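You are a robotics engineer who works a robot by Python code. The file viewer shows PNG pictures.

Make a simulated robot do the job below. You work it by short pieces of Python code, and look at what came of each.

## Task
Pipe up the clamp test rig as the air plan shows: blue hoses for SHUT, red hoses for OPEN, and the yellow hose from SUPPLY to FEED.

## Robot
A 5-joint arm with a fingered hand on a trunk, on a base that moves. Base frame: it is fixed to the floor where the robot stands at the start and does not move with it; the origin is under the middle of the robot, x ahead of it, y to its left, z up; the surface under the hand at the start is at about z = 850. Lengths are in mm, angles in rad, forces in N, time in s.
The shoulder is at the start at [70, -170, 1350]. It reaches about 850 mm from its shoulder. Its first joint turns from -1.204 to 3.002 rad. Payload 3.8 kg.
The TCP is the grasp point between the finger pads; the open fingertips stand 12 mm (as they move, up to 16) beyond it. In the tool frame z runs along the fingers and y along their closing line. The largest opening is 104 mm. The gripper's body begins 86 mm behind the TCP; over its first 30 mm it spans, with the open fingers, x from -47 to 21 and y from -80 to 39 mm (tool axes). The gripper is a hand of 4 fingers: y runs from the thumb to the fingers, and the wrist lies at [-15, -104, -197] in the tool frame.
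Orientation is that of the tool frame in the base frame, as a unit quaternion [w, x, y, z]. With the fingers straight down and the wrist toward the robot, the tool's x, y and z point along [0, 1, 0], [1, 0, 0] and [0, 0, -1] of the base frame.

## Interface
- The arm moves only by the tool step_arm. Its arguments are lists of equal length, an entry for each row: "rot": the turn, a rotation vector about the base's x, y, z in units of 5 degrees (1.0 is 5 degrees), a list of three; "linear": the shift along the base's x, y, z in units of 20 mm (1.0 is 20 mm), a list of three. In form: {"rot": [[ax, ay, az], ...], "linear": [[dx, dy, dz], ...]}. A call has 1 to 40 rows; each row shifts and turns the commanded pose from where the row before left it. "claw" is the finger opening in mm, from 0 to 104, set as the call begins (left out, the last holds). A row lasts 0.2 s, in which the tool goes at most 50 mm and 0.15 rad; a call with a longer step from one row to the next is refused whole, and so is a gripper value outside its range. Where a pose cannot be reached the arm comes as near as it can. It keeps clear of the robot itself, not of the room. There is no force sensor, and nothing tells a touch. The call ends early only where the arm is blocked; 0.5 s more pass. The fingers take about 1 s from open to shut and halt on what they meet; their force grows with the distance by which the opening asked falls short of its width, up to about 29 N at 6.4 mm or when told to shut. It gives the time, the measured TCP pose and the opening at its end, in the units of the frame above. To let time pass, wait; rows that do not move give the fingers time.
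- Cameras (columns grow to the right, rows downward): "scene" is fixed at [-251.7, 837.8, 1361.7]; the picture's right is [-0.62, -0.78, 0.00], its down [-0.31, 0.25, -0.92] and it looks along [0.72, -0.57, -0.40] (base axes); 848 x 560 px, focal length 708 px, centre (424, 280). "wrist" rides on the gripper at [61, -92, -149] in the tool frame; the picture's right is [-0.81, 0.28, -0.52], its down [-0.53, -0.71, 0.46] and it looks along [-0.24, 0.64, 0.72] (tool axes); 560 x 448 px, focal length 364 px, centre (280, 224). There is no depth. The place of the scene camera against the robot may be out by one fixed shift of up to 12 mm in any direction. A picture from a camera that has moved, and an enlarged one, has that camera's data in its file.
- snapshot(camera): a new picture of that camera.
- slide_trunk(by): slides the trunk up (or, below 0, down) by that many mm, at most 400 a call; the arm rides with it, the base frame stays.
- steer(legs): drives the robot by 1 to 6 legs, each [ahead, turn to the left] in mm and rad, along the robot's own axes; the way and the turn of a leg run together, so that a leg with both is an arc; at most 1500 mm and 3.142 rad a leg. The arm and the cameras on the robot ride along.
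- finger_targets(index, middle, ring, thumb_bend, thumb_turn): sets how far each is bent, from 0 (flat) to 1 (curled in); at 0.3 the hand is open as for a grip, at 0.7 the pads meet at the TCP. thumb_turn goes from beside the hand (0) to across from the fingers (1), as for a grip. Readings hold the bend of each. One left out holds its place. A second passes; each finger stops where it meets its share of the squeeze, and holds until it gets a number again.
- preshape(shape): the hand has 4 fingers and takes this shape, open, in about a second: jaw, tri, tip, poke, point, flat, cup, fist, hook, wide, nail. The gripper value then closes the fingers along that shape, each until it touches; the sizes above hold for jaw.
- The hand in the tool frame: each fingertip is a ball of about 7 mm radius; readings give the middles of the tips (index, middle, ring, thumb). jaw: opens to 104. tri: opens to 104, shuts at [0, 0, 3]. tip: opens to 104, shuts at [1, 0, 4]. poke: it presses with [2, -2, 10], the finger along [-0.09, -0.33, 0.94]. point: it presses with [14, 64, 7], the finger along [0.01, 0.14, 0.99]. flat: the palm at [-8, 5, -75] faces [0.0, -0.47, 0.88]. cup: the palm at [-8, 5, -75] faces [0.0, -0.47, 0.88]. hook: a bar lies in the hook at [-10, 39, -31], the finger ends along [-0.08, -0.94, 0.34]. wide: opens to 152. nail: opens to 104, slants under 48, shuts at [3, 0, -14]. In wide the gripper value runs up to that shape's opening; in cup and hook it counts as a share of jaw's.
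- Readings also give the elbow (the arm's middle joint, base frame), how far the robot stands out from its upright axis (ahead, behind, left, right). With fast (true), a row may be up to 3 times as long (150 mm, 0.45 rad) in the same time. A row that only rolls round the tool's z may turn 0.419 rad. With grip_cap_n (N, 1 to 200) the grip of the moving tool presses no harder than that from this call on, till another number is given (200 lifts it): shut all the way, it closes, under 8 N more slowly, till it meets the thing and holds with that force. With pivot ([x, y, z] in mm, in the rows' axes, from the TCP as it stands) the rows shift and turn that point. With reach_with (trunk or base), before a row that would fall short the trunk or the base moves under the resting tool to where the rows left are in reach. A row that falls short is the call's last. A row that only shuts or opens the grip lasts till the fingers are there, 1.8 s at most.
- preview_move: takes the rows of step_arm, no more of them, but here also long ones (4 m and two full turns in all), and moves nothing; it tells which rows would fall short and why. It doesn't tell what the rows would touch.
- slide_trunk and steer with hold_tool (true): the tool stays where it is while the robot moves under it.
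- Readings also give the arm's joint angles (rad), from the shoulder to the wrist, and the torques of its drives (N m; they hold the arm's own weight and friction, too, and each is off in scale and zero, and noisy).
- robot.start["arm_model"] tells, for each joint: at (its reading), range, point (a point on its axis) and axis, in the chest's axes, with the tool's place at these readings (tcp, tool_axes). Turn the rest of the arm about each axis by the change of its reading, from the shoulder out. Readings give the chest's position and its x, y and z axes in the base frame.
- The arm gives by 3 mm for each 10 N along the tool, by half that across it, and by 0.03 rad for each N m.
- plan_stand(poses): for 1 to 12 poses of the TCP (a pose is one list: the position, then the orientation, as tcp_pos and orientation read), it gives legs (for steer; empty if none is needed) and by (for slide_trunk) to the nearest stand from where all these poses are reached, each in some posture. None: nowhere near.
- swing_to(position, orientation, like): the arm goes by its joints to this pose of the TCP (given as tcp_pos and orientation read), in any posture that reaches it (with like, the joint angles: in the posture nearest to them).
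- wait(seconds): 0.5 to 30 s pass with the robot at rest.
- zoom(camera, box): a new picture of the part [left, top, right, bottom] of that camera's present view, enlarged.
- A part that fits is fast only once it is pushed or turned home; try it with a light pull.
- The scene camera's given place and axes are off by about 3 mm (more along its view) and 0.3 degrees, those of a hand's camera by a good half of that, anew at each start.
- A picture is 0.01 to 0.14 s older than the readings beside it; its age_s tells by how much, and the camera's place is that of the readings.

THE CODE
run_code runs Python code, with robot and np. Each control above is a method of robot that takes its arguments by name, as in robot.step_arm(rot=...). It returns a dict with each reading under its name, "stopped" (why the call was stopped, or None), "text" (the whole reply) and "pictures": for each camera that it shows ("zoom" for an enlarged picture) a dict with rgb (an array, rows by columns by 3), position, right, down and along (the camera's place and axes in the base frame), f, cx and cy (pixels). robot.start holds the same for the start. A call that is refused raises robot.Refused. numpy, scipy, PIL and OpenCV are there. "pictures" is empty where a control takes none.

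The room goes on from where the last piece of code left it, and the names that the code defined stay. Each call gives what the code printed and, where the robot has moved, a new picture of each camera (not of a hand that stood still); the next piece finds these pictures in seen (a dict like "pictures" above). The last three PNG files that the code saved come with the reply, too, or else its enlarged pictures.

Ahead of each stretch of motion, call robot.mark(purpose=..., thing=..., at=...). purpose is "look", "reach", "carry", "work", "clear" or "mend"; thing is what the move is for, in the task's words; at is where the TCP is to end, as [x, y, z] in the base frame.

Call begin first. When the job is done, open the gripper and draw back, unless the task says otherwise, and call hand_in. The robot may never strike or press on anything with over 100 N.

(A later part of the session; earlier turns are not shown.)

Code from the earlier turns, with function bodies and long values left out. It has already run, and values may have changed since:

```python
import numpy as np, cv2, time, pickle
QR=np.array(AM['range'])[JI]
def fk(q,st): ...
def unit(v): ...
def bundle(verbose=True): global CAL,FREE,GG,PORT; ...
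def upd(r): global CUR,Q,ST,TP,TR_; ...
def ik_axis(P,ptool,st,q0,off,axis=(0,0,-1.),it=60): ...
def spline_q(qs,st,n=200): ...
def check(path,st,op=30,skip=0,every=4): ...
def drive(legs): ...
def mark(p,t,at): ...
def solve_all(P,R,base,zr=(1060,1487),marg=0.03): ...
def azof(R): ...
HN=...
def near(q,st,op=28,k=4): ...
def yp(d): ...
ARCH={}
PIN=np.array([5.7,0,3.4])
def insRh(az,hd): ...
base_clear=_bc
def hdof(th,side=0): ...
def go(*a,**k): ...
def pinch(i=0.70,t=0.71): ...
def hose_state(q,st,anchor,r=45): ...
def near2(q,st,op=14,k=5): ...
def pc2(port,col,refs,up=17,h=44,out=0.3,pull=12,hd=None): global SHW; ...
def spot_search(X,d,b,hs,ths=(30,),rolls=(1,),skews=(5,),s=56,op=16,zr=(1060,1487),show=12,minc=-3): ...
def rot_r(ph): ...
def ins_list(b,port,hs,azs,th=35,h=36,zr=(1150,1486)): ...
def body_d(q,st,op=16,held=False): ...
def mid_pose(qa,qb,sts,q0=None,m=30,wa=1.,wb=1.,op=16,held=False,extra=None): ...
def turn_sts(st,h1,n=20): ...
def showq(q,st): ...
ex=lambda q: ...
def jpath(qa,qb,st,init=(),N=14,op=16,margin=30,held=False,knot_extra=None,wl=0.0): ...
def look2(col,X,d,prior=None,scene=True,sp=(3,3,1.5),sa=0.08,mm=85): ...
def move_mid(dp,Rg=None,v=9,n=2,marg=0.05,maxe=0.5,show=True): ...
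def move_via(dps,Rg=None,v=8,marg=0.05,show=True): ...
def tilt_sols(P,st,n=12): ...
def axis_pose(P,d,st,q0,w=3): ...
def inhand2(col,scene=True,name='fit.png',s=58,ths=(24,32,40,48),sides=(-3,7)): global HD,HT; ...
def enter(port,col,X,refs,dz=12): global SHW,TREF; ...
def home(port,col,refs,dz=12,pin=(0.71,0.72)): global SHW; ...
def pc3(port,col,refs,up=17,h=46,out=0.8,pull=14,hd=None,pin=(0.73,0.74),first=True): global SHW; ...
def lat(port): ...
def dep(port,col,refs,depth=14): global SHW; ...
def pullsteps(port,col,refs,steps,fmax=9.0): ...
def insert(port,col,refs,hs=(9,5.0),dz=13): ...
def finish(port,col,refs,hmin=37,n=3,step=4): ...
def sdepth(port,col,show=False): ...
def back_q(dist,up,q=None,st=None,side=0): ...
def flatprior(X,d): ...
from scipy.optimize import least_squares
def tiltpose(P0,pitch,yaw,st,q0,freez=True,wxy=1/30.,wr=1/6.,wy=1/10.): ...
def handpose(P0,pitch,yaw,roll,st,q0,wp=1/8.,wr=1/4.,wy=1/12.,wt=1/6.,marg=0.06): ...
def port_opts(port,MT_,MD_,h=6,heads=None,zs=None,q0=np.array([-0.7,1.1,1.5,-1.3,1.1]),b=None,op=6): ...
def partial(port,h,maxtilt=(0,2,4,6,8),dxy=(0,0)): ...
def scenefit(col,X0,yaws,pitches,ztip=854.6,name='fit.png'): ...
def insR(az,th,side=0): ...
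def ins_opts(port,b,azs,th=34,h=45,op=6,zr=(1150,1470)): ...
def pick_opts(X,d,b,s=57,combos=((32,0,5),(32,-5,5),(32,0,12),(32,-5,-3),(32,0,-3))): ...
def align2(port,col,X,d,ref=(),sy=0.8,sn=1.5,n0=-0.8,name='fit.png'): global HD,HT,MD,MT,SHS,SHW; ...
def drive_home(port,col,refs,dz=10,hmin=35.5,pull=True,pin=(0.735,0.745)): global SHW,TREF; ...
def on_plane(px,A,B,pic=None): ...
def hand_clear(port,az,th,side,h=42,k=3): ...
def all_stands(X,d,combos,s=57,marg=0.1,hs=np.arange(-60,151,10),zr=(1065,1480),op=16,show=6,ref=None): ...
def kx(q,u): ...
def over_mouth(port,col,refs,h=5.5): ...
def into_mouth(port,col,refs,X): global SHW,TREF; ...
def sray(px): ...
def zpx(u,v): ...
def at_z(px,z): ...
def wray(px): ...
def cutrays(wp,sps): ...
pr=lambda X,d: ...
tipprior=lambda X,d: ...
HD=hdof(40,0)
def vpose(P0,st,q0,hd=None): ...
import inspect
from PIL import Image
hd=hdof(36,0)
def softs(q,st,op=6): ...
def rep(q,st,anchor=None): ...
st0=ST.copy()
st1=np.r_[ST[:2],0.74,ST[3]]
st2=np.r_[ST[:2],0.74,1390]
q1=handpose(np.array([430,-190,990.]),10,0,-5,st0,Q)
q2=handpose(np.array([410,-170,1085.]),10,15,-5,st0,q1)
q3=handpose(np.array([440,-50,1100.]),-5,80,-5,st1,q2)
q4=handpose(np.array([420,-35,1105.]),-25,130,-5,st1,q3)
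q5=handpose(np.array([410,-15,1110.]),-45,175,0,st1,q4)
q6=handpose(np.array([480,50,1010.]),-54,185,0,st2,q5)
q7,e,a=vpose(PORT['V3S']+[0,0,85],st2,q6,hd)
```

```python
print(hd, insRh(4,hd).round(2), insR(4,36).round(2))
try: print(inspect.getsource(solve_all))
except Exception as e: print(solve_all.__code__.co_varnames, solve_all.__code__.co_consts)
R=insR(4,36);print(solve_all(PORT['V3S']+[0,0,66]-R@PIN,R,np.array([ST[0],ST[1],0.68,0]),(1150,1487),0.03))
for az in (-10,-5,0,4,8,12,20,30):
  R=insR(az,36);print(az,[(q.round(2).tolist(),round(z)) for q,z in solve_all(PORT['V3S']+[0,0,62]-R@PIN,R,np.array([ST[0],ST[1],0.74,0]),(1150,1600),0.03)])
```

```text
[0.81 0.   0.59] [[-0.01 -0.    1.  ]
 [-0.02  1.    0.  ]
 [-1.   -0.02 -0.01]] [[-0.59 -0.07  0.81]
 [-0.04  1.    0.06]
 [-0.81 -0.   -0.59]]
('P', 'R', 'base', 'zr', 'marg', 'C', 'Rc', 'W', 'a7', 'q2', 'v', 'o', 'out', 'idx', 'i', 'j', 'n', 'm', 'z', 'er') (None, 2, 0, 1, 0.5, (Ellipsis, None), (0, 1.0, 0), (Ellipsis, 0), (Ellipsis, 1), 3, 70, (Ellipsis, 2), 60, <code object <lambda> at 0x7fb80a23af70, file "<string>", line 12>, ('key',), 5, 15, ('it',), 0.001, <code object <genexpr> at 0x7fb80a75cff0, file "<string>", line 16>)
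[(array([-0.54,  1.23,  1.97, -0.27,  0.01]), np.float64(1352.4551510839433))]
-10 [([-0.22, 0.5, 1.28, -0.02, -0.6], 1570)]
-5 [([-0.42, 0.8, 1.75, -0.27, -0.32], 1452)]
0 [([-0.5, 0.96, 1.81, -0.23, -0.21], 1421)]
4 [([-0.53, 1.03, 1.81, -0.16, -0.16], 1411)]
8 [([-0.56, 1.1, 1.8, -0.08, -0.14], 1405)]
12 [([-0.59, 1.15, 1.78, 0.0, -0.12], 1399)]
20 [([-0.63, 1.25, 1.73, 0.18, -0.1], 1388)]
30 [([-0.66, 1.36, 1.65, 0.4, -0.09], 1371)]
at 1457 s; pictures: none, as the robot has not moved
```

```python
for j in robot.start['arm_model']['joints'] if 'joints' in robot.start['arm_model'] else [robot.start['arm_model']]: print(j)
def cond(q,st,hd):
    def f(q):
        t,R,_,_=fk(q,st);return np.r_[t+R@PIN,(R@hd)[:2]*200]
    J=np.array([(f(q+1e-4*e)-f(q-1e-4*e))/2e-4 for e in np.eye(5)]).T
    return np.linalg.svd(J)[1][-1]
for b in ((ST[0],ST[1],0.558),(ST[0],ST[1],0.62),(ST[0],ST[1],0.68),(ST[0],ST[1],0.8),(ST[0],ST[1],0.9),(ST[0]+50,ST[1]+30,0.558),(ST[0]+50,ST[1]+30,0.7)):
  for az in (4,14):
    R=insR(az,36)
    for q,z in solve_all(PORT['V3S']+[0,0,56]-R@PIN,R,np.r_[b,0],(1150,1600),0.03):
        s=np.r_[b,z];print(np.round(b,2),az,round(z),q.round(2).tolist(),'cond',round(cond(q,s,hd),1),softs(q,s))
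```

```text
{'at': [-0.92537, 2.43247, 0.0, 2.41082, 0.0, -0.8402, 2.43247], 'range': [[-1.15192, 2.96706], [-0.40143, 2.56563], [0.0, 0.0], [0.03491, 2.51327], [0.0, 0.0], [-2.00713, 2.00713], [-3.00197, 3.00197]], 'point': [[69.9, -100.1, 0.1], [69.9, -169.3, 0.1], [131.7, -235.6, 46.6], [293.6, -390.4, 131.5], [314.3, -359.3, 43.7], [304.7, -265.8, -124.6], [337.8, -265.9, -168.6]], 'axis': [[0.0, -1.0, 0.0002], [-0.6016, 0.0002, 0.7988], [0.0, 0.0, 0.0], [0.5202, 0.759, 0.3916], [0.0, 0.0, 0.0], [0.5202, 0.759, 0.3916], [0.6017, -0.0003, -0.7987]], 'slides': [False, False, False, False, False, False, False], 'tcp': [409.1, -250.9, -321.9], 'tool_axes': [[0.0001, 1.0, -0.0003], [1.0, -0.0001, -0.0002], [-0.0002, -0.0003, -1.0]]}
[-67.6  137.4    0.56] 4 1216 [-0.47, 1.71, 2.16, -0.36, 0.43] cond 39.3 {'a': [(3, 'flange')]}
[-67.6  137.4    0.56] 14 1235 [-0.49, 1.67, 2.05, -0.09, 0.3] cond 13.4 {'a': [(-4, 'flange'), (4, 'palm2')], 'r': [(3, 'rtip')]}
[-67.6  137.4    0.62] 4 1280 [-0.52, 1.46, 2.09, -0.34, 0.21] cond 34.4 {'a': [(3, 'flange')]}
[-67.6  137.4    0.62] 14 1294 [-0.55, 1.48, 1.97, -0.07, 0.13] cond 7.3 {'a': [(-4, 'flange'), (4, 'palm2')], 'r': [(3, 'rtip')]}
[-67.6  137.4    0.68] 4 1342 [-0.54, 1.23, 1.97, -0.27, 0.01] cond 9.4 {'a': [(3, 'flange')]}
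[-67.6  137.4    0.68] 14 1344 [-0.58, 1.32, 1.88, -0.02, -0.0] cond 6.6 {'a': [(-4, 'flange'), (4, 'palm2')], 'r': [(3, 'rtip')]}
[-67.6 137.4   0.8] 4 1467 [-0.5, 0.87, 1.62, -0.02, -0.29] cond 53.2 {'a': [(3, 'flange')]}
[-67.6 137.4   0.8] 14 1434 [-0.59, 1.06, 1.64, 0.13, -0.2] cond 45.3 {'a': [(-4, 'flange'), (4, 'palm2')], 'r': [(3, 'rtip')]}
[-67.6 137.4   0.9] 4 1560 [-0.4, 0.68, 1.21, 0.25, -0.44] cond 69.9 {'a': [(3, 'flange')]}
[-67.6 137.4   0.9] 14 1502 [-0.56, 0.88, 1.39, 0.29, -0.32] cond 68.2 {'a': [(-4, 'flange'), (4, 'palm2')], 'r': [(3, 'rtip')]}
[-17.6  167.4    0.56] 4 1320 [-0.57, 1.28, 2.14, -0.33, -0.01] cond 20.9 {'a': [(3, 'flange')]}
[-17.6  167.4    0.56] 14 1328 [-0.62, 1.36, 2.04, -0.07, -0.03] cond 2.2 {'a': [(-4, 'flange'), (4, 'palm2')], 'r': [(3, 'rtip')]}
[-17.6 167.4   0.7] 4 1456 [-0.58, 0.87, 1.77, -0.06, -0.35] cond 51.1 {'a': [(3, 'flange')]}
[-17.6 167.4   0.7] 14 1429 [-0.66, 1.05, 1.78, 0.1, -0.27] cond 42.2 {'a': [(-4, 'flange'), (4, 'palm2')], 'r': [(3, 'rtip')]}
at 1457 s; pictures: none, as the robot has not moved
```

```python
H1=0.84;st1=np.r_[ST[:2],H1,ST[3]]
def vls(P0,st,q0,hd_=None,off=None):
    hd_=HD if hd_ is None else hd_;off=PIN if off is None else off
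    def res(q):
        t,R,_,_=fk(q,st);return np.r_[t+R@off-P0,(R@hd_-[0,0,-1])*200]
    s=least_squares(res,np.clip(q0,QR[:,0]+0.04,QR[:,1]-0.04),bounds=(QR[:,0]+0.03,QR[:,1]-0.03));print(s.x.round(2),'res',round(np.linalg.norm(s.fun),2),'az',round(azof(fk(s.x,st)[1])));return s.x
qf=vls(PORT['V3S']+[0,0,80],st1,np.array([-0.55,0.96,1.55,0.15,-0.27]),hd);rep(qf,st1,'C4S')
qg=vls(PORT['V3S']+[0,0,62],st1,qf,hd);rep(qg,st1,'C4S');rep(qg,st1-[0,0,0,20],'C4S')
q1=handpose(np.array([425,-205,985.]),10,-5,-3,st0,Q);rep(q1,st0,'C4S')
q2=handpose(np.array([375,-200,1070.]),5,15,-3,st0,q1);rep(q2,st0,'C4S')
for h in (0.65,0.75,H1): rep(q2,np.r_[ST[:2],h,ST[3]],'C4S')
pth=jpath(q2,qf,st1,op=6,margin=25,held=True)
print(check(pth,st1,op=6))
for q in pth[::max(1,len(pth)//12)]: print(q.round(2),'roll',round(np.degrees(np.arcsin(fk(q,st1)[1][2,1]))));rep(q,st1,'C4S')
```

```text
[-0.6   1.02  1.54  0.22 -0.24] res 0.0 az 16
       [('flange', 'arch', -16), ('palm2', 'arch', -3)] {'a': [(-16, 'flange'), (-3, 'palm2')]} (np.float64(362.1109687197777), np.float64(-0.770304359688198), np.float64(-1.015019246149899)) ([556, 113, 1004], 'plug', (16, -86), 'z', (16, -36))
[-0.55  0.92  1.54  0.14 -0.28] res 0.0 az 11
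       [('flange', 'arch', -6), ('palm2', 'arch', 6)] {'a': [(-6, 'flange')]} (np.float64(355.1036270399033), np.float64(-0.8666980677097869), np.float64(-0.9307254684390939)) ([556, 113, 986], 'plug', (11, -86), 'z', (11, -36))
       [('flange', 'arch', 5), ('rtip', 'arch', 6)] {} (np.float64(348.54882495612696), np.float64(-0.8666980677097869), np.float64(-0.9237498210646813)) ([556, 113, 966], 'plug', (11, -86), 'z', (11, -36))
[-0.72  0.96  1.86 -1.36  2.7 ] [ 424. -203.  982.] x (10, 23) z (0, -67) roll 3.0
       [('rtip', 'lever4', 73), ('tip_', 'lever4', 78)] {} (np.float64(207.20473614429824), np.float64(-0.5275281278603858), np.float64(-0.542483894917229)) ([424, -203, 982], 'plug', (7, -17), 'z', (0, -67))
[-1.08  1.29  2.22 -1.62  2.94] [ 373. -192. 1058.] x (22, 18) z (-15, -67) roll 13.0
       [('ttip', 'lever4', 109), ('rtip', 'lever4', 116)] {} (np.float64(280.82924845324044), np.float64(-0.38234117518515714), np.float64(-0.3365711592534093)) ([373, -192, 1058], 'plug', (13, -21), 'z', (-15, -67))
       [('cam', 'arch', 99), ('rtip', 'lever4', 104)] {} (np.float64(243.5028077132537), np.float64(-0.22394185582310688), np.float64(-0.2398001435485896)) ([401, -150, 1058], 'plug', (18, -21), 'z', (-10, -67))
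       [('cam', 'arch', 68), ('ttip', 'arch', 71)] {} (np.float64(210.54604063880078), np.float64(-0.07027747268821537), np.float64(-0.1326984541734456)) ([427, -102, 1058], 'plug', (24, -21), 'z', (-4, -67))
       [('itip', 'arch', 54), ('cam', 'arch', 56)] {} (np.float64(196.96923546231335), np.float64(0.05027262473995675), np.float64(-0.0354772043999589)) ([447, -56, 1058], 'plug', (29, -21), 'z', (1, -67))
path: min clear (-16.0, 'flange', 'arch') at 1.0 self 206 z 947.0 1060.0 len 303.0
(np.float64(-15.961677593453512), np.float64(205.94879424102425))
[-1.08  1.29  2.22 -1.62  2.94] roll 13
       [('itip', 'arch', 54), ('cam', 'arch', 56)] {} (np.float64(196.96923546231335), np.float64(0.05027262473995675), np.float64(-0.0354772043999589)) ([447, -56, 1058], 'plug', (29, -21), 'z', (1, -67))
[-1.02  1.25  2.17 -1.48  2.69] roll 9
       [('itip', 'arch', 44), ('cam', 'arch', 45)] {} (np.float64(180.58965462216395), np.float64(0.0660266778266306), np.float64(-0.07055418638865549)) ([447, -38, 1034], 'plug', (40, -28), 'z', (7, -75))
[-0.97  1.2   2.12 -1.33  2.43] roll 6
       [('cam', 'arch', 39), ('idip', 'arch', 44)] {} (np.float64(166.8331715506068), np.float64(0.03405983011036748), np.float64(-0.08608313508742892)) ([447, -20, 1012], 'plug', (52, -33), 'z', (15, -81))
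[-0.92  1.15  2.06 -1.17  2.17] roll 2
       [('flange', 'arch', 36), ('rpip', 'arch', 36)] {} (np.float64(160.02809501627578), np.float64(-0.049995473382518626), np.float64(-0.08887278023565744)) ([447, -4, 992], 'plug', (67, -37), 'z', (28, -86))
[-0.88  1.11  1.99 -1.01  1.9 ] roll 0
       [('flange', 'arch', 29), ('palm4', 'arch', 36)] {} (np.float64(163.0256263564926), np.float64(-0.18044020286347795), np.float64(-0.09127747185527009)) ([447, 11, 975], 'plug', (82, -40), 'z', (143, -90))
[-0.85  1.07  1.93 -0.83  1.62] roll -1
       [('flange', 'arch', 26), ('wr1', 'arch', 31)] {} (np.float64(174.76489924807908), np.float64(-0.33952884040904485), np.float64(-0.10871784662910089)) ([447, 24, 962], 'plug', (98, -42), 'z', (-118, -88))
[-0.82  1.04  1.87 -0.66  1.33] roll -1
       [('flange', 'arch', 25), ('wr1', 'arch', 29)] {} (np.float64(191.91077934484434), np.float64(-0.5000569632544818), np.float64(-0.1537845088491344)) ([449, 34, 951], 'plug', (114, -44), 'z', (-81, -85))
[-0.8   1.01  1.81 -0.48  1.04] roll 1
       [('flange', 'arch', 25), ('rmcp', 'arch', 25)] {} (np.float64(213.50442148715143), np.float64(-0.6415104512329656), np.float64(-0.23002197731290477)) ([452, 43, 944], 'plug', (129, -48), 'z', (-47, -82))
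[-0.78  1.    1.75 -0.3   0.75] roll 3
       [('ttip', 'C3', 26), ('flange', 'arch', 27)] {} (np.float64(237.81356010924205), np.float64(-0.7439216721209206), np.float64(-0.34306926953744793)) ([460, 52, 942], 'plug', (142, -54), 'z', (-23, -76))
[-0.76  1.    1.69 -0.12  0.46] roll 5
       [('palm3', 'arch', 28), ('flange', 'arch', 29)] {} (np.float64(262.38999756896294), np.float64(-0.7897752704351584), np.float64(-0.481404827906351)) ([471, 62, 945], 'plug', (154, -61), 'z', (-6, -68))
[-0.74  1.    1.64  0.06  0.19] roll 5
       [('palm3', 'arch', 25), ('ipip', 'arch', 29)] {} (np.float64(287.30296904768636), np.float64(-0.7879085945171751), np.float64(-0.628340368217811)) ([485, 74, 955], 'plug', (162, -71), 'z', (6, -58))
[-0.71  1.01  1.6   0.2  -0.05] roll 4
       [('palm2', 'arch', 20), ('flange', 'arch', 22)] {} (np.float64(316.52688514641375), np.float64(-0.7725082061083431), np.float64(-0.7805020020902401)) ([504, 94, 975], 'plug', (161, -81), 'z', (16, -48))
[-0.65  1.03  1.58  0.26 -0.21] roll 1
       [('flange', 'arch', -8), ('palm2', 'arch', 1)] {'a': [(-8, 'flange'), (1, 'palm2')]} (np.float64(353.92041790707566), np.float64(-0.7596926804560804), np.float64(-0.9693116810657453)) ([535, 115, 1003], 'plug', (54, -88), 'z', (19, -38))
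at 1457 s; pictures: none, as the robot has not moved
```

```python
qf=vls(PORT['V3S']+[-6,-3,72],st1,qg,hd)
def kx(q):
    t,R,_,_=fk(q,st1);p=t+R@PIN;tip=p+57*(R@HD)
    return [max(0,972-p[2])*0.6,max(0,937-tip[2])*0.8]
q2=handpose(np.array([385,-195,1050.]),5,15,-3,st0,q1)
pth=jpath(q2,qf,st1,op=6,margin=14,held=True,knot_extra=kx)
print(check(pth,st1,op=6))
for q in pth[::max(1,len(pth)//12)]:
    t,R,_,_=fk(q,st1);print(q.round(2),'roll',round(np.degrees(np.arcsin(R[2,1]))),showq(q,st1),(t+R@PIN+57*R@HD).round(),softs(q,st1),[(n[0],n[1],round(n[2])) for n in near(q,st1,6,1)],np.round(hose_state(q,st1,'C4S'),1))
```

```text
[-0.6   0.99  1.54  0.23 -0.27] res 0.0 az 16
[-1.09  1.31  2.16 -1.48  2.94] [ 383. -189. 1040.] x (24, 18) z (-4, -69) roll 9.0
Traceback (most recent call last):
  File "code810", line 6, in <module>
    pth=jpath(q2,qf,st1,op=6,margin=14,held=True,knot_extra=kx)
TypeError: kx() takes 1 positional argument but 2 were given
at 1457 s; pictures: none, as the robot has not moved
```

```python
def kx(*a):
    q=[x for x in a if np.ndim(x)==1 and len(x)==5][0]
    t,R,_,_=fk(q,st1);p=t+R@PIN;tip=p+57*(R@HD)
    return np.array([max(0,972-p[2])*0.6,max(0,937-tip[2])*0.8])
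def pshow(pth,st,anchor=None,n=12):
    for q in list(pth[::max(1,len(pth)//n)])+[pth[-1]]:
        t,R,_,_=fk(q,st);print(q.round(2).tolist(),'roll',round(np.degrees(np.arcsin(R[2,1]))),showq(q,st)[:3],'tip',(t+R@PIN+57*R@HD).round().astype(int).tolist(),softs(q,st),[(n[0],n[1],round(n[2])) for n in near(q,st,6,1)],np.round(hose_state(q,st,anchor),1).tolist() if anchor else '')
pth=jpath(q2,qf,st1,op=6,margin=14,held=True,knot_extra=kx)
print(check(pth,st1,op=6));pshow(pth,st1,'C4S')
```

```text
path: min clear (-7.1, 'flange', 'arch') at 1.0 self 213 z 975.0 1042.0 len 267.0
(np.float64(-7.102094476653647), np.float64(213.2368708051556))
[-1.09, 1.31, 2.16, -1.48, 2.94] roll 9 ([456, -51, 1040], 'plug', (34, -21)) tip [501, -21, 1020] {} [('itip', 'arch', 35)] [177.7, 0.0, -0.1]
[-1.0, 1.23, 2.11, -1.37, 2.69] roll 7 ([459, -32, 1021], 'plug', (42, -26)) tip [498, 3, 996] {} [('cam', 'arch', 31)] [166.3, 0.0, -0.1]
[-0.92, 1.15, 2.06, -1.26, 2.43] roll 4 ([461, -11, 1003], 'plug', (52, -30)) tip [491, 28, 975] {} [('cam', 'arch', 27)] [161.2, 0.0, -0.1]
[-0.87, 1.11, 2.02, -1.11, 2.17] roll 2 ([461, 12, 988], 'plug', (66, -33)) tip [480, 56, 957] {} [('flange', 'arch', 24)] [166.7, -0.1, -0.1]
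[-0.86, 1.12, 1.97, -0.91, 1.93] roll -1 ([457, 34, 978], 'plug', (84, -35)) tip [461, 80, 946] {} [('flange', 'arch', 17)] [180.9, -0.2, -0.1]
[-0.88, 1.16, 1.93, -0.68, 1.7] roll -2 ([451, 50, 973], 'plug', (103, -36)) tip [440, 95, 940] {} [('flange', 'arch', 14)] [198.9, -0.4, -0.1]
[-0.9, 1.19, 1.87, -0.44, 1.47] roll -1 ([446, 63, 972], 'plug', (121, -36)) tip [423, 102, 938] {} [('rmcp', 'arch', 12)] [218.5, -0.6, -0.2]
[-0.89, 1.2, 1.8, -0.21, 1.22] roll 2 ([446, 72, 972], 'plug', (136, -39)) tip [414, 103, 937] {} [('flange', 'arch', 14)] [239.9, -0.8, -0.3]
[-0.86, 1.19, 1.74, -0.02, 0.94] roll 7 ([453, 80, 976], 'plug', (148, -44)) tip [419, 102, 937] {} [('palm4', 'arch', 14)] [265.6, -0.8, -0.4]
[-0.83, 1.17, 1.68, 0.15, 0.65] roll 11 ([462, 89, 982], 'plug', (156, -52)) tip [430, 103, 937] {} [('palm4', 'arch', 13)] [289.9, -0.8, -0.6]
[-0.79, 1.13, 1.64, 0.26, 0.34] roll 12 ([475, 99, 988], 'plug', (159, -63)) tip [451, 109, 937] {} [('palm2', 'arch', 11)] [311.6, -0.8, -0.7]
[-0.73, 1.06, 1.61, 0.29, 0.03] roll 9 ([495, 108, 991], 'plug', (153, -77)) tip [484, 114, 935] {} [('flange', 'arch', 12)] [328.1, -0.8, -0.8]
[-0.64, 1.0, 1.57, 0.27, -0.2] roll 3 ([529, 114, 995], 'plug', (94, -87)) tip [528, 117, 938] {'a': [(1, 'flange')]} [('flange', 'arch', 1)] [345.6, -0.8, -0.9]
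[-0.6, 0.99, 1.54, 0.23, -0.27] roll 0 ([550, 110, 996], 'plug', (16, -86)) tip [553, 111, 940] {'a': [(-7, 'flange'), (-2, 'palm2')]} [('flange', 'arch', -7)] [353.2, -0.8, -1.0]
at 1457 s; pictures: none, as the robot has not moved
```

```python
def kx(*a):
    q=[x for x in a if np.ndim(x)==1 and len(x)==5][0]
    t,R,_,_=fk(q,st1);p=t+R@PIN;tip=p+57*(R@HD)
    return np.array([max(0,975-p[2])*0.6,max(0,940-tip[2])*0.8,max(0,tip[1]-50-0.62*max(0,tip[0]-440))*0.5,max(0,R[2,1]-0.1)*100])
pth=jpath(q2,qf,st1,op=6,margin=14,held=True,knot_extra=kx)
print(check(pth,st1,op=6));pshow(pth,st1,'C4S')
p1=spline_q([Q,q1,q2],st0);print(check(p1,st0,op=6));pshow(p1,st0,'C4S',4)
```

```text
path: min clear (-7.1, 'flange', 'arch') at 1.0 self 213 z 981.0 1042.0 len 251.0
(np.float64(-7.102094476653647), np.float64(213.2368708051556))
[-1.09, 1.31, 2.16, -1.48, 2.94] roll 9 ([456, -51, 1040], 'plug', (34, -21)) tip [501, -21, 1020] {} [('itip', 'arch', 35)] [177.7, 0.0, -0.1]
[-1.05, 1.28, 2.11, -1.3, 2.7] roll 5 ([454, -28, 1016], 'plug', (47, -27)) tip [489, 9, 990] {} [('cam', 'arch', 34)] [162.6, 0.0, -0.1]
[-1.04, 1.3, 2.05, -1.12, 2.42] roll 2 ([454, -12, 1000], 'plug', (65, -34)) tip [474, 31, 967] {} [('rpip', 'arch', 30)] [161.8, -0.1, -0.1]
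[-1.06, 1.37, 2.0, -0.93, 2.12] roll -2 ([453, 2, 990], 'plug', (89, -41)) tip [454, 45, 952] {} [('flange', 'arch', 31)] [175.3, -0.3, -0.1]
[-1.09, 1.45, 1.95, -0.71, 1.85] roll -6 ([451, 13, 984], 'plug', (115, -45)) tip [434, 50, 943] {} [('imcp', 'arch', 19)] [195.6, -0.5, -0.0]
[-1.1, 1.5, 1.89, -0.47, 1.59] roll -10 ([447, 24, 979], 'plug', (139, -45)) tip [416, 51, 939] {} [('rmcp', 'arch', 11)] [216.4, -0.7, -0.1]
[-1.1, 1.51, 1.82, -0.22, 1.34] roll -10 ([440, 34, 978], 'plug', (157, -42)) tip [401, 51, 939] {} [('rmcp', 'arch', 12)] [234.7, -0.7, -0.2]
[-1.07, 1.48, 1.75, 0.0, 1.05] roll -6 ([441, 41, 980], 'plug', (170, -43)) tip [401, 48, 940] {} [('palm1', 'arch', 14)] [255.5, -0.8, -0.4]
[-1.02, 1.42, 1.68, 0.19, 0.75] roll 0 ([449, 47, 983], 'plug', (179, -49)) tip [412, 48, 940] {} [('palm1', 'arch', 13)] [276.7, -0.7, -0.5]
[-0.97, 1.35, 1.62, 0.34, 0.44] roll 4 ([462, 55, 988], 'plug', (-174, -59)) tip [432, 52, 940] {} [('imcp', 'arch', 11)] [294.9, -0.6, -0.7]
[-0.9, 1.27, 1.57, 0.43, 0.12] roll 4 ([478, 64, 993], 'plug', (-168, -72)) tip [461, 60, 939] {} [('imcp', 'arch', 13)] [307.2, -0.5, -0.8]
[-0.81, 1.15, 1.56, 0.43, -0.18] roll 1 ([496, 85, 997], 'plug', (-166, -86)) tip [492, 84, 940] {} [('palm2', 'arch', 12)] [318.5, -0.6, -0.9]
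[-0.67, 1.03, 1.55, 0.3, -0.28] roll 0 ([529, 105, 997], 'plug', (14, -87)) tip [532, 106, 940] {'a': [(3, 'palm2')]} [('palm2', 'arch', 3)] [340.6, -0.7, -0.9]
[-0.6, 0.99, 1.54, 0.23, -0.27] roll 0 ([550, 110, 996], 'plug', (16, -86)) tip [553, 111, 940] {'a': [(-7, 'flange'), (-2, 'palm2')]} [('flange', 'arch', -7)] [353.2, -0.8, -1.0]
path: min clear (44.8, 'cam', 'arch') at 0.0 self 164 z 917.0 1042.0 len 144.0
(np.float64(44.834179567628695), np.float64(164.16847752349284))
[-0.3, 0.69, 1.46, -1.51, 2.46] roll 4 ([443, -206, 915], 'plug', (-11, -24)) tip [494, -216, 891] {} [('cam', 'arch', 45)] [184.8, -0.4, -0.7]
[-0.51, 0.81, 1.67, -1.4, 2.57] roll 3 ([440, -209, 948], 'plug', (-1, -18)) tip [494, -210, 929] {} [('palm2', 'lever4', 76)] [192.3, -0.5, -0.6]
[-0.72, 0.96, 1.86, -1.36, 2.69] roll 3 ([424, -203, 981], 'plug', (7, -17)) tip [478, -196, 964] {} [('rtip', 'lever4', 73)] [206.6, -0.5, -0.5]
[-0.91, 1.12, 2.02, -1.38, 2.82] roll 5 ([403, -196, 1011], 'plug', (13, -18)) tip [456, -183, 993] {} [('rtip', 'lever4', 81)] [233.7, -0.5, -0.5]
[-1.09, 1.31, 2.16, -1.48, 2.94] roll 9 ([383, -189, 1040], 'plug', (17, -21)) tip [434, -173, 1020] {} [('ttip', 'lever4', 94)] [266.2, -0.4, -0.4]
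at 1457 s; pictures: none, as the robot has not moved
```

```python
mark('carry','blue hose plug to VALVE 3 SHUT',PORT['V3S']+[0,0,70])
print(pinch(.725,.735))
go(p1,v=16,w=0.07,acc=4,v1=3,quiet=True);print(Q.round(2),CUR['opening'],showq(Q,ST))
```

```text
{'index': 0.725, 'thumb_bend': 0.735, 'thumb_turn': 0.965} t 1457.7 fingers op 3.4 bend [0.68, 0.86, 0.76, 0.69, 0.99] [[6.9, 9.1, 3.2], [-8.6, -14.4, -29.7], [-25.5, -6.3, -11.4], [5.4, -8.7, 3.0]] 
   pinch op 3.4 apart 17.9
True
[-1.09  1.31  2.16 -1.48  2.94] 3.4 ([383, -187, 1040], 'plug', (18, -21), 'z', (-4, -69))
at 1462 s; pictures: scene, wrist
```

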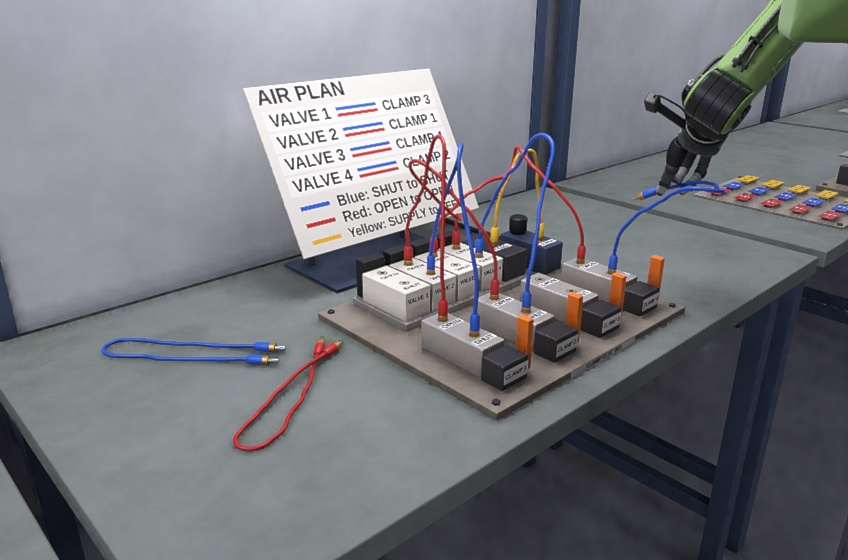

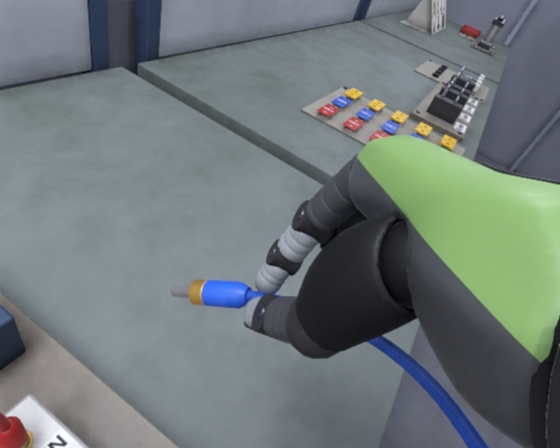

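```python
drive([[0,H1-ST[2]]]);print(ST,Q.round(2),CUR['opening'],showq(Q,ST))
```

```text
t 1463.3 stopped None tcp [451.0, -54.6, 1041.9] op 3.7 st [-67.5, 138.6, 0.838, 1479.6] q [-1.09, 1.31, 2.16, -1.48, 2.94] model-meas [-0.1, 0.2, -0.0] 0.04
[ -67.5   138.6     0.84 1479.6 ] [-1.09  1.31  2.16 -1.48  2.94] 3.7 ([456, -51, 1040], 'plug', (33, -21), 'z', (11, -69))
at 1463 s; pictures: scene, wrist
```

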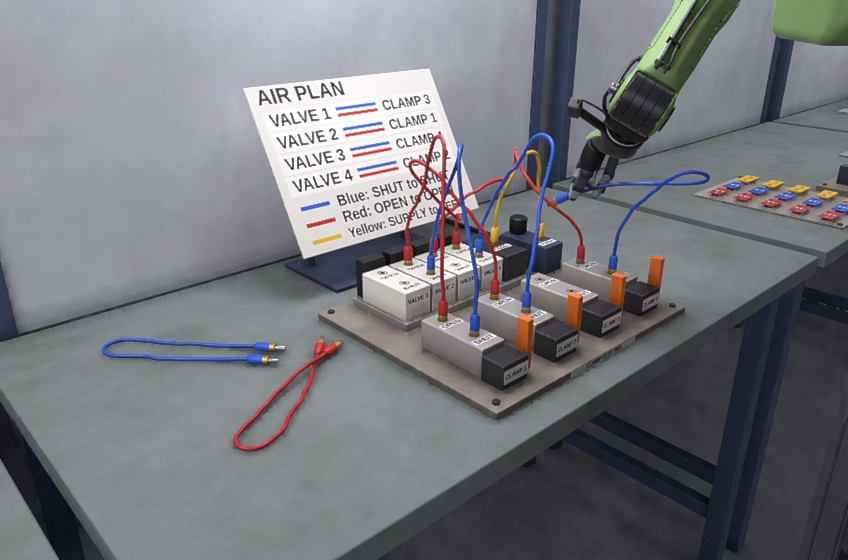

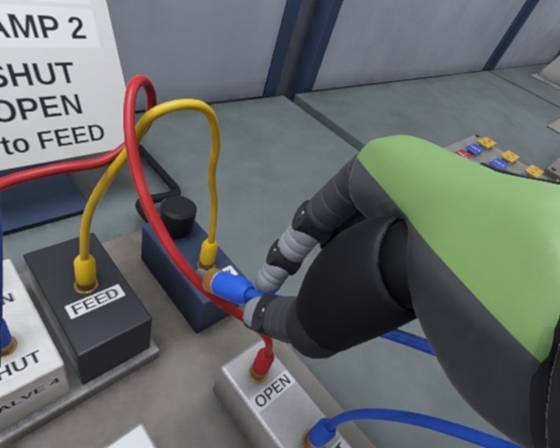

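```python
z=robot.zoom(camera='scene',box=[480,120,660,270]);Image.fromarray(z['pictures']['zoom']['rgb']).save('z1.png')
z=robot.zoom(camera='wrist',box=[120,200,320,380]);Image.fromarray(z['pictures']['zoom']['rgb']).save('z2.png')
X,d=inhand2('blue',scene=True)[:2] if False else (None,None)
print(CUR['fingertips'],CUR['opening'])
```

```text
[[6.9, 9.1, 3.2], [-8.6, -14.4, -29.7], [-25.6, -5.6, -12.0], [5.4, -8.7, 3.0]] 3.7
at 1463 s; pictures: z1.png, z2.png
```

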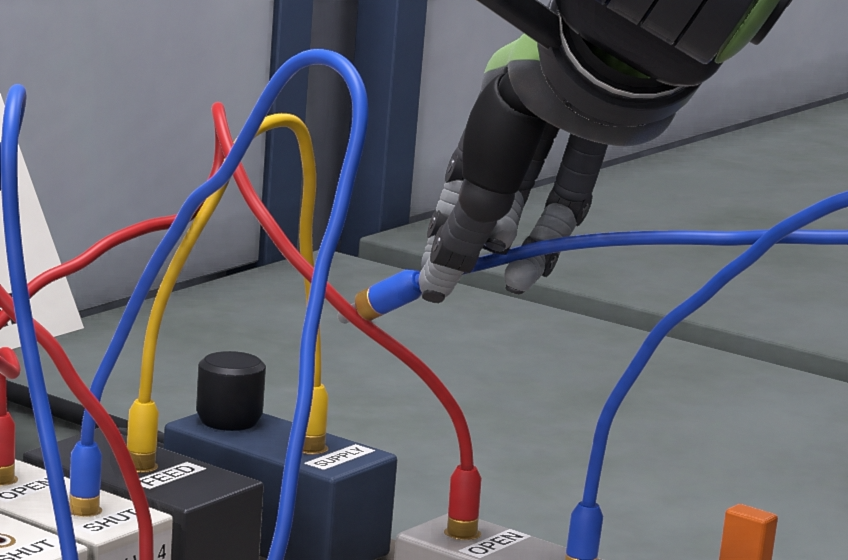

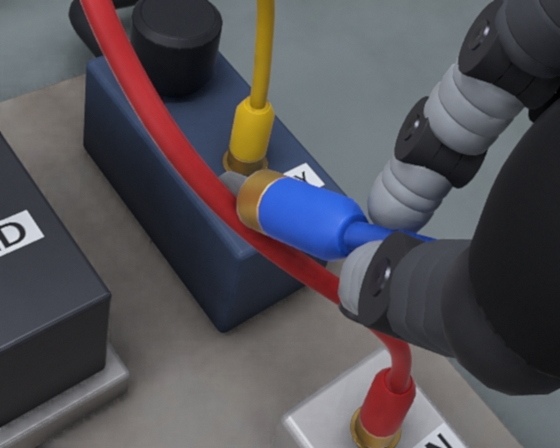

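```python
t,R,_,_=fk(Q,ST);print(yp(R[:,0]))
qa=handpose(np.array([428,-56,1058.]),17,42,5,ST,Q,wp=1/2.)
p=spline_q([Q,qa],ST);pshow(p,ST,'C4S',2)
mark('mend','blue hose plug, free it from the red hose',[428,-56,1058])
go(p,v=8,w=0.05,acc=4,v1=3,quiet=True);print(Q.round(2),CUR['opening'],showq(Q,ST))
```

```text
(40, 18)
[-1.09  1.26  2.26 -1.65  2.94] [ 428.  -56. 1058.] x (37, 18) z (1, -69) roll 12.0
[-1.09, 1.31, 2.16, -1.48, 2.94] roll 9 ([456, -51, 1040], 'plug', (33, -21)) tip [501, -21, 1020] {} [('itip', 'arch', 36)] [177.9, 0.0, -0.1]
[-1.09, 1.29, 2.21, -1.56, 2.94] roll 10 ([442, -53, 1049], 'plug', (31, -21)) tip [488, -26, 1028] {} [('itip', 'arch', 51)] [188.4, 0.1, -0.1]
[-1.09, 1.26, 2.26, -1.65, 2.94] roll 12 ([428, -56, 1058], 'plug', (28, -22)) tip [475, -31, 1037] {} [('itip', 'arch', 67)] [202.4, 0.1, -0.1]
[-1.09  1.26  2.26 -1.65  2.94] 3.4 ([427, -56, 1058], 'plug', (29, -22), 'z', (2, -69))
at 1465 s; pictures: scene, wrist
```

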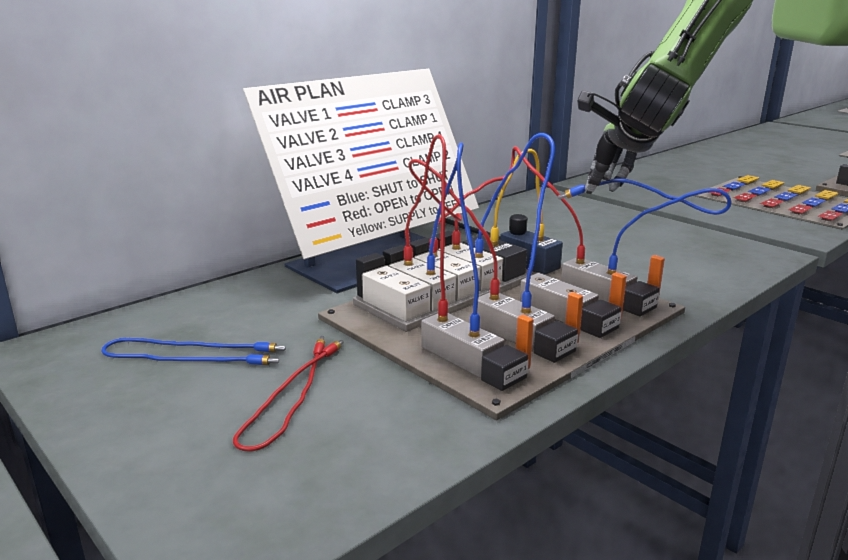

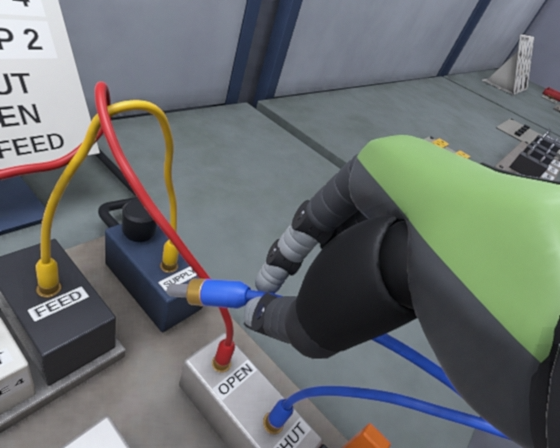

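```python
def rayof(p,u,v):
    d=np.array(p['along'])+np.array(p['right'])*(u-p['cx'])/p['f']+np.array(p['down'])*(v-p['cy'])/p['f'];return np.array(p['position'],float),d/np.linalg.norm(d)
def tri2(a,b):
    A=np.c_[a[1],-b[1]];s=np.linalg.lstsq(A,b[0]-a[0],rcond=None)[0];p=a[0]+s[0]*a[1];q=b[0]+s[1]*b[1];return (p+q)/2,np.linalg.norm(p-q)
def polytri(pw,W,ps,S):
    S=np.array(S,float);u=np.linspace(0,len(S)-1,200);SS=np.c_[np.interp(u,range(len(S)),S[:,0]),np.interp(u,range(len(S)),S[:,1])];out=[]
    for w in W:
        r=[tri2(rayof(pw,*w),rayof(ps,*s)) for s in SS];i=int(np.argmin([x[1] for x in r]));out.append(r[i][0]);print(w,r[i][0].round(),round(r[i][1],1))
    return out
pw=seen['wrist'];ps=seen['scene']
_=polytri(pw,[(226,352),(228,318),(203,275),(165,225),(135,185),(112,140),(102,90)],ps,[(582,255),(581,235),(574,220),(556,201),(536,180),(523,162),(516,149)])
```

```text
(226, 352) [464. -84. 920.] 13.9
(228, 318) [ 494. -118.  903.] 7.7
(203, 275) [501. -84. 977.] 0.2
(165, 225) [ 534.  -67. 1009.] 0.2
(135, 185) [ 557.  -55. 1032.] 0.2
(112, 140) [ 581.  -50. 1054.] 0.5
(102, 90) [ 612.  -58. 1074.] 0.2
at 1465 s; pictures: none, as the robot has not moved
```

```python
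st1=ST.copy();qf=vls(PORT['V3S']+[-8,-4,72],st1,qf,hd)
h47=hdof(45,0)
def kx(*a):
    q=[x for x in a if np.ndim(x)==1 and len(x)==5][0]
    t,R,_,_=fk(q,st1);p=t+R@PIN;tip=p+58*(R@h47)
    return np.array([max(0,975-p[2])*0.6,max(0,938-tip[2])*0.8,max(0,tip[1]-50-0.62*max(0,tip[0]-440))*0.5,max(0,R[2,1]-0.1)*100,max(0,60-np.linalg.norm(ARCH['t']-tip,axis=1).min())*0.5])
pth=jpath(Q,qf,st1,op=6,margin=14,held=True,knot_extra=kx)
print(check(pth,st1,op=6),len(pth));pshow(pth,st1,'C4S')
```

```text
[-0.61  0.99  1.54  0.24 -0.27] res 0.0 az 16
path: min clear (-5.2, 'flange', 'arch') at 1.0 self 193 z 982.0 1059.0 len 273.0
(np.float64(-5.225140928259158), np.float64(193.04271025339304)) 200
[-1.09, 1.26, 2.26, -1.65, 2.94] roll 11 ([427, -56, 1058], 'plug', (29, -22)) tip [474, -30, 1037] {} [('itip', 'arch', 67)] [202.8, 0.1, -0.1]
[-0.99, 1.14, 2.19, -1.46, 2.84] roll 3 ([429, -31, 1023], 'plug', (33, -21)) tip [474, -2, 1003] {} [('cam', 'arch', 50)] [166.1, 0.2, -0.2]
[-0.96, 1.13, 2.1, -1.26, 2.59] roll 0 ([437, -11, 999], 'plug', (47, -26)) tip [471, 26, 975] {} [('cam', 'arch', 37)] [148.7, 0.1, -0.2]
[-1.0, 1.23, 2.05, -1.06, 2.29] roll 0 ([445, 1, 991], 'plug', (70, -34)) tip [461, 45, 959] {} [('rpip', 'arch', 36)] [157.7, -0.1, -0.1]
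[-1.05, 1.37, 1.99, -0.85, 2.01] roll -3 ([449, 11, 987], 'plug', (97, -42)) tip [444, 53, 949] {} [('imcp', 'arch', 23)] [181.0, -0.3, -0.0]
[-1.1, 1.48, 1.93, -0.6, 1.74] roll -8 ([450, 21, 983], 'plug', (126, -45)) tip [426, 53, 942] {} [('flange', 'arch', 14)] [207.5, -0.6, -0.0]
[-1.1, 1.52, 1.85, -0.33, 1.48] roll -10 ([443, 33, 979], 'plug', (148, -43)) tip [407, 55, 941] {} [('rmcp', 'arch', 7)] [227.4, -0.7, -0.1]
[-1.09, 1.52, 1.78, -0.07, 1.2] roll -8 ([438, 38, 979], 'plug', (165, -42)) tip [396, 49, 942] {} [('flange', 'arch', 12)] [245.6, -0.8, -0.3]
[-1.05, 1.47, 1.7, 0.14, 0.88] roll -3 ([444, 44, 983], 'plug', (177, -46)) tip [404, 46, 942] {} [('palm1', 'arch', 13)] [269.8, -0.7, -0.5]
[-0.99, 1.39, 1.64, 0.31, 0.55] roll 2 ([456, 51, 988], 'plug', (-175, -55)) tip [423, 48, 941] {} [('imcp', 'arch', 12)] [290.3, -0.7, -0.6]
[-0.93, 1.31, 1.58, 0.42, 0.21] roll 4 ([473, 60, 993], 'plug', (-169, -68)) tip [452, 56, 940] {} [('imcp', 'arch', 12)] [304.9, -0.6, -0.8]
[-0.82, 1.18, 1.57, 0.41, -0.12] roll 1 ([493, 80, 995], 'plug', (-163, -83)) tip [486, 78, 938] {} [('palm2', 'arch', 12)] [315.7, -0.6, -0.9]
[-0.68, 1.04, 1.55, 0.31, -0.25] roll 0 ([525, 102, 996], 'plug', (25, -88)) tip [527, 103, 939] {'a': [(2, 'palm2')]} [('palm2', 'arch', 2)] [337.5, -0.7, -0.9]
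[-0.61, 0.99, 1.54, 0.24, -0.27] roll 0 ([548, 109, 996], 'plug', (16, -86)) tip [551, 110, 940] {'a': [(-5, 'flange'), (-2, 'palm2')]} [('flange', 'arch', -5)] [351.4, -0.8, -1.0]
at 1465 s; pictures: none, as the robot has not moved
```

```python
mark('carry','blue hose plug to VALVE 3 SHUT',PORT['V3S']+[0,0,70])
go(pth[:100],v=14,w=0.10,acc=4,v1=3,quiet=True);print(Q.round(2),CUR['opening'],showq(Q,ST))
```

```text
[-1.1   1.52  1.84 -0.27  1.43] 3.4 ([442, 36, 980], 'plug', (151, -42), 'z', (-113, -79))
at 1471 s; pictures: scene, wrist
```

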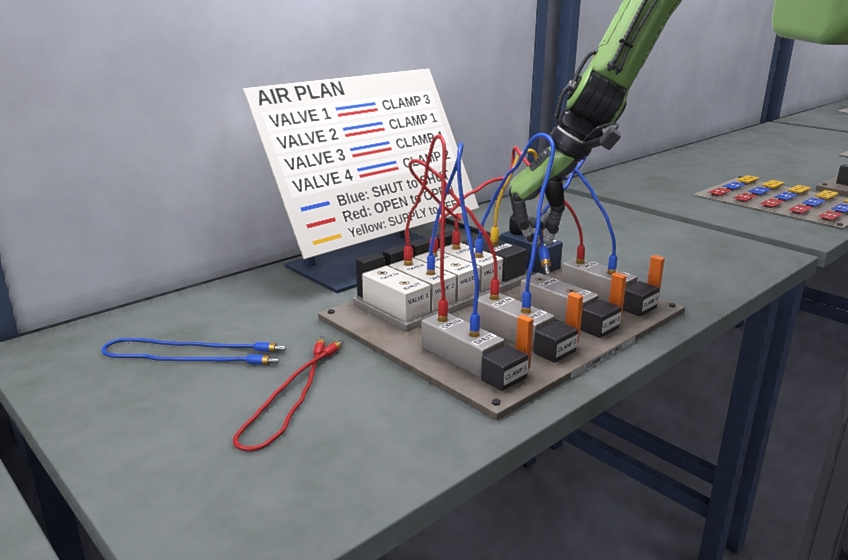

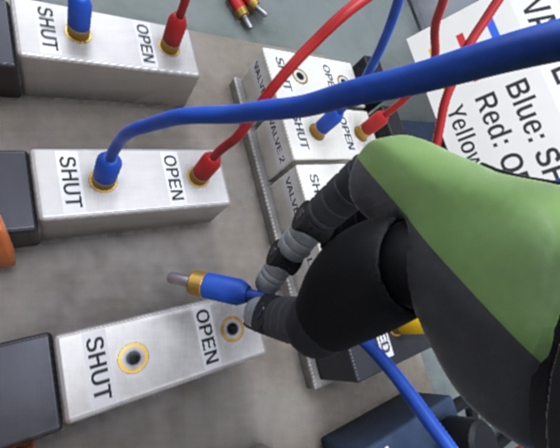

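```python
go(pth[99:],v=12,w=0.09,acc=4,v1=3,quiet=True);print(Q.round(2),CUR['opening'],showq(Q,ST))
print(inhand2('blue',scene=True))
```

```text
[-0.61  0.99  1.54  0.24 -0.27] 3.4 ([548, 111, 997], 'plug', (17, -86), 'z', (16, -36))
t 1476.6 n [63, 51] tip [548.5, 113.6, 940.5] yaw/pitch 103 -84.3 | theta 36.1 side 5.7 op 3.4 s/y/deep {'i': [54.3, 10.0, -2.1], 'm': [88.4, -9.4, -20.4], 'r': [91.0, -2.9, 4.5], 't': [57.4, -7.6, -2.1]}
(array([548.53, 113.63, 940.55]), array([-0.02,  0.1 , -0.99]))
at 1477 s; pictures: scene, wrist, fit.png
```

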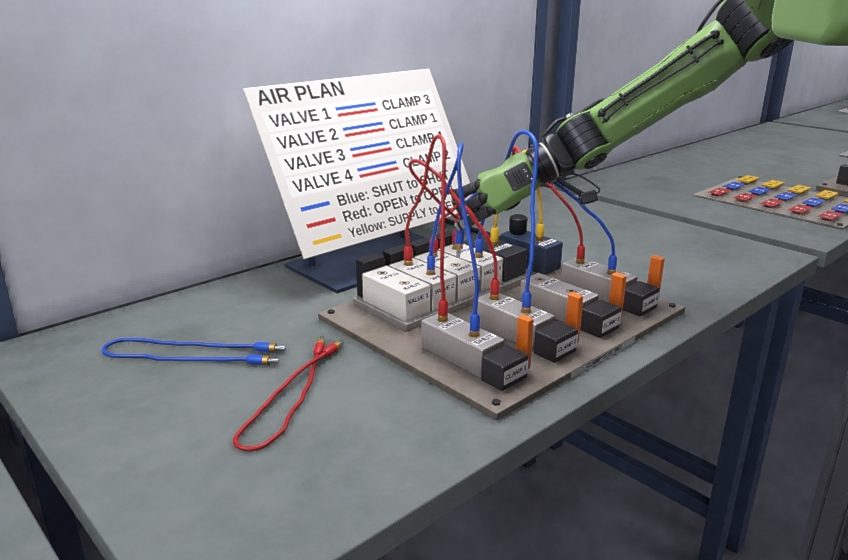

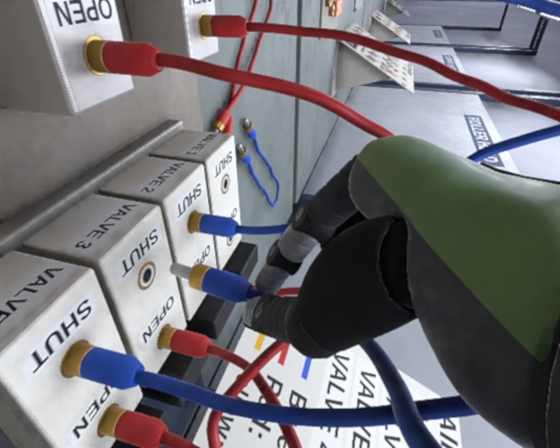

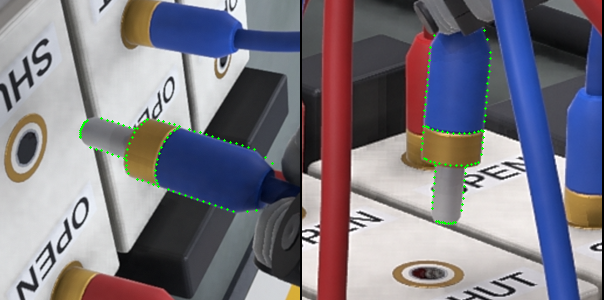

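```python
refs=['V1S','V1O']
X,d=align2('V3S','blue',np.array([548.53,113.63,940.55]),unit(np.array([-0.02,0.1,-0.99])),ref=refs)
r=over_mouth('V3S','blue',refs);print(r, Q.round(2))
```

```text
theta 36.2 side 5.8 {'i': [54.3, 9.9, 2.6], 'm': [88.4, -10.3, 20.0], 'r': [91.0, -2.7, -4.7], 't': [57.4, -7.7, 1.8]} op 3.4
   n [63, 56] tip-port [-8.07, 1.9, 16.5] tilt [-1.2, 5.7] parallax 79.0 prior [1.5 2. ]
tilt left 0 [-0.54  0.9   1.63 -0.08 -0.32] az 2 [('wr1', 'arch', -9.4), ('wrist', 'arch', -5.3), ('flange', 'arch', -4.6)]
at depth: [('wrist', 'arch', 3), ('wr1', 'arch', 3), ('flange', 'arch', 9)] lowest 6.2
  theta 34.5 side 6.1 {'i': [54.0, 9.9, 3.7], 'm': [87.7, -10.1, 22.0], 'r': [91.0, -2.4, -2.5], 't': [57.2, -7.7, 3.0]} op 3.4
   n [55, 64] tip-port [-0.29, -0.08, 5.21] tilt [-2.1, 0.4] parallax 67.0 prior [1.6 2.7]
(array([555.26, 112.59, 929.6 ]), array([-0.04,  0.01, -1.  ])) [-0.55  0.91  1.63 -0.08 -0.32]
at 1479 s; pictures: scene, wrist, fit.png
```

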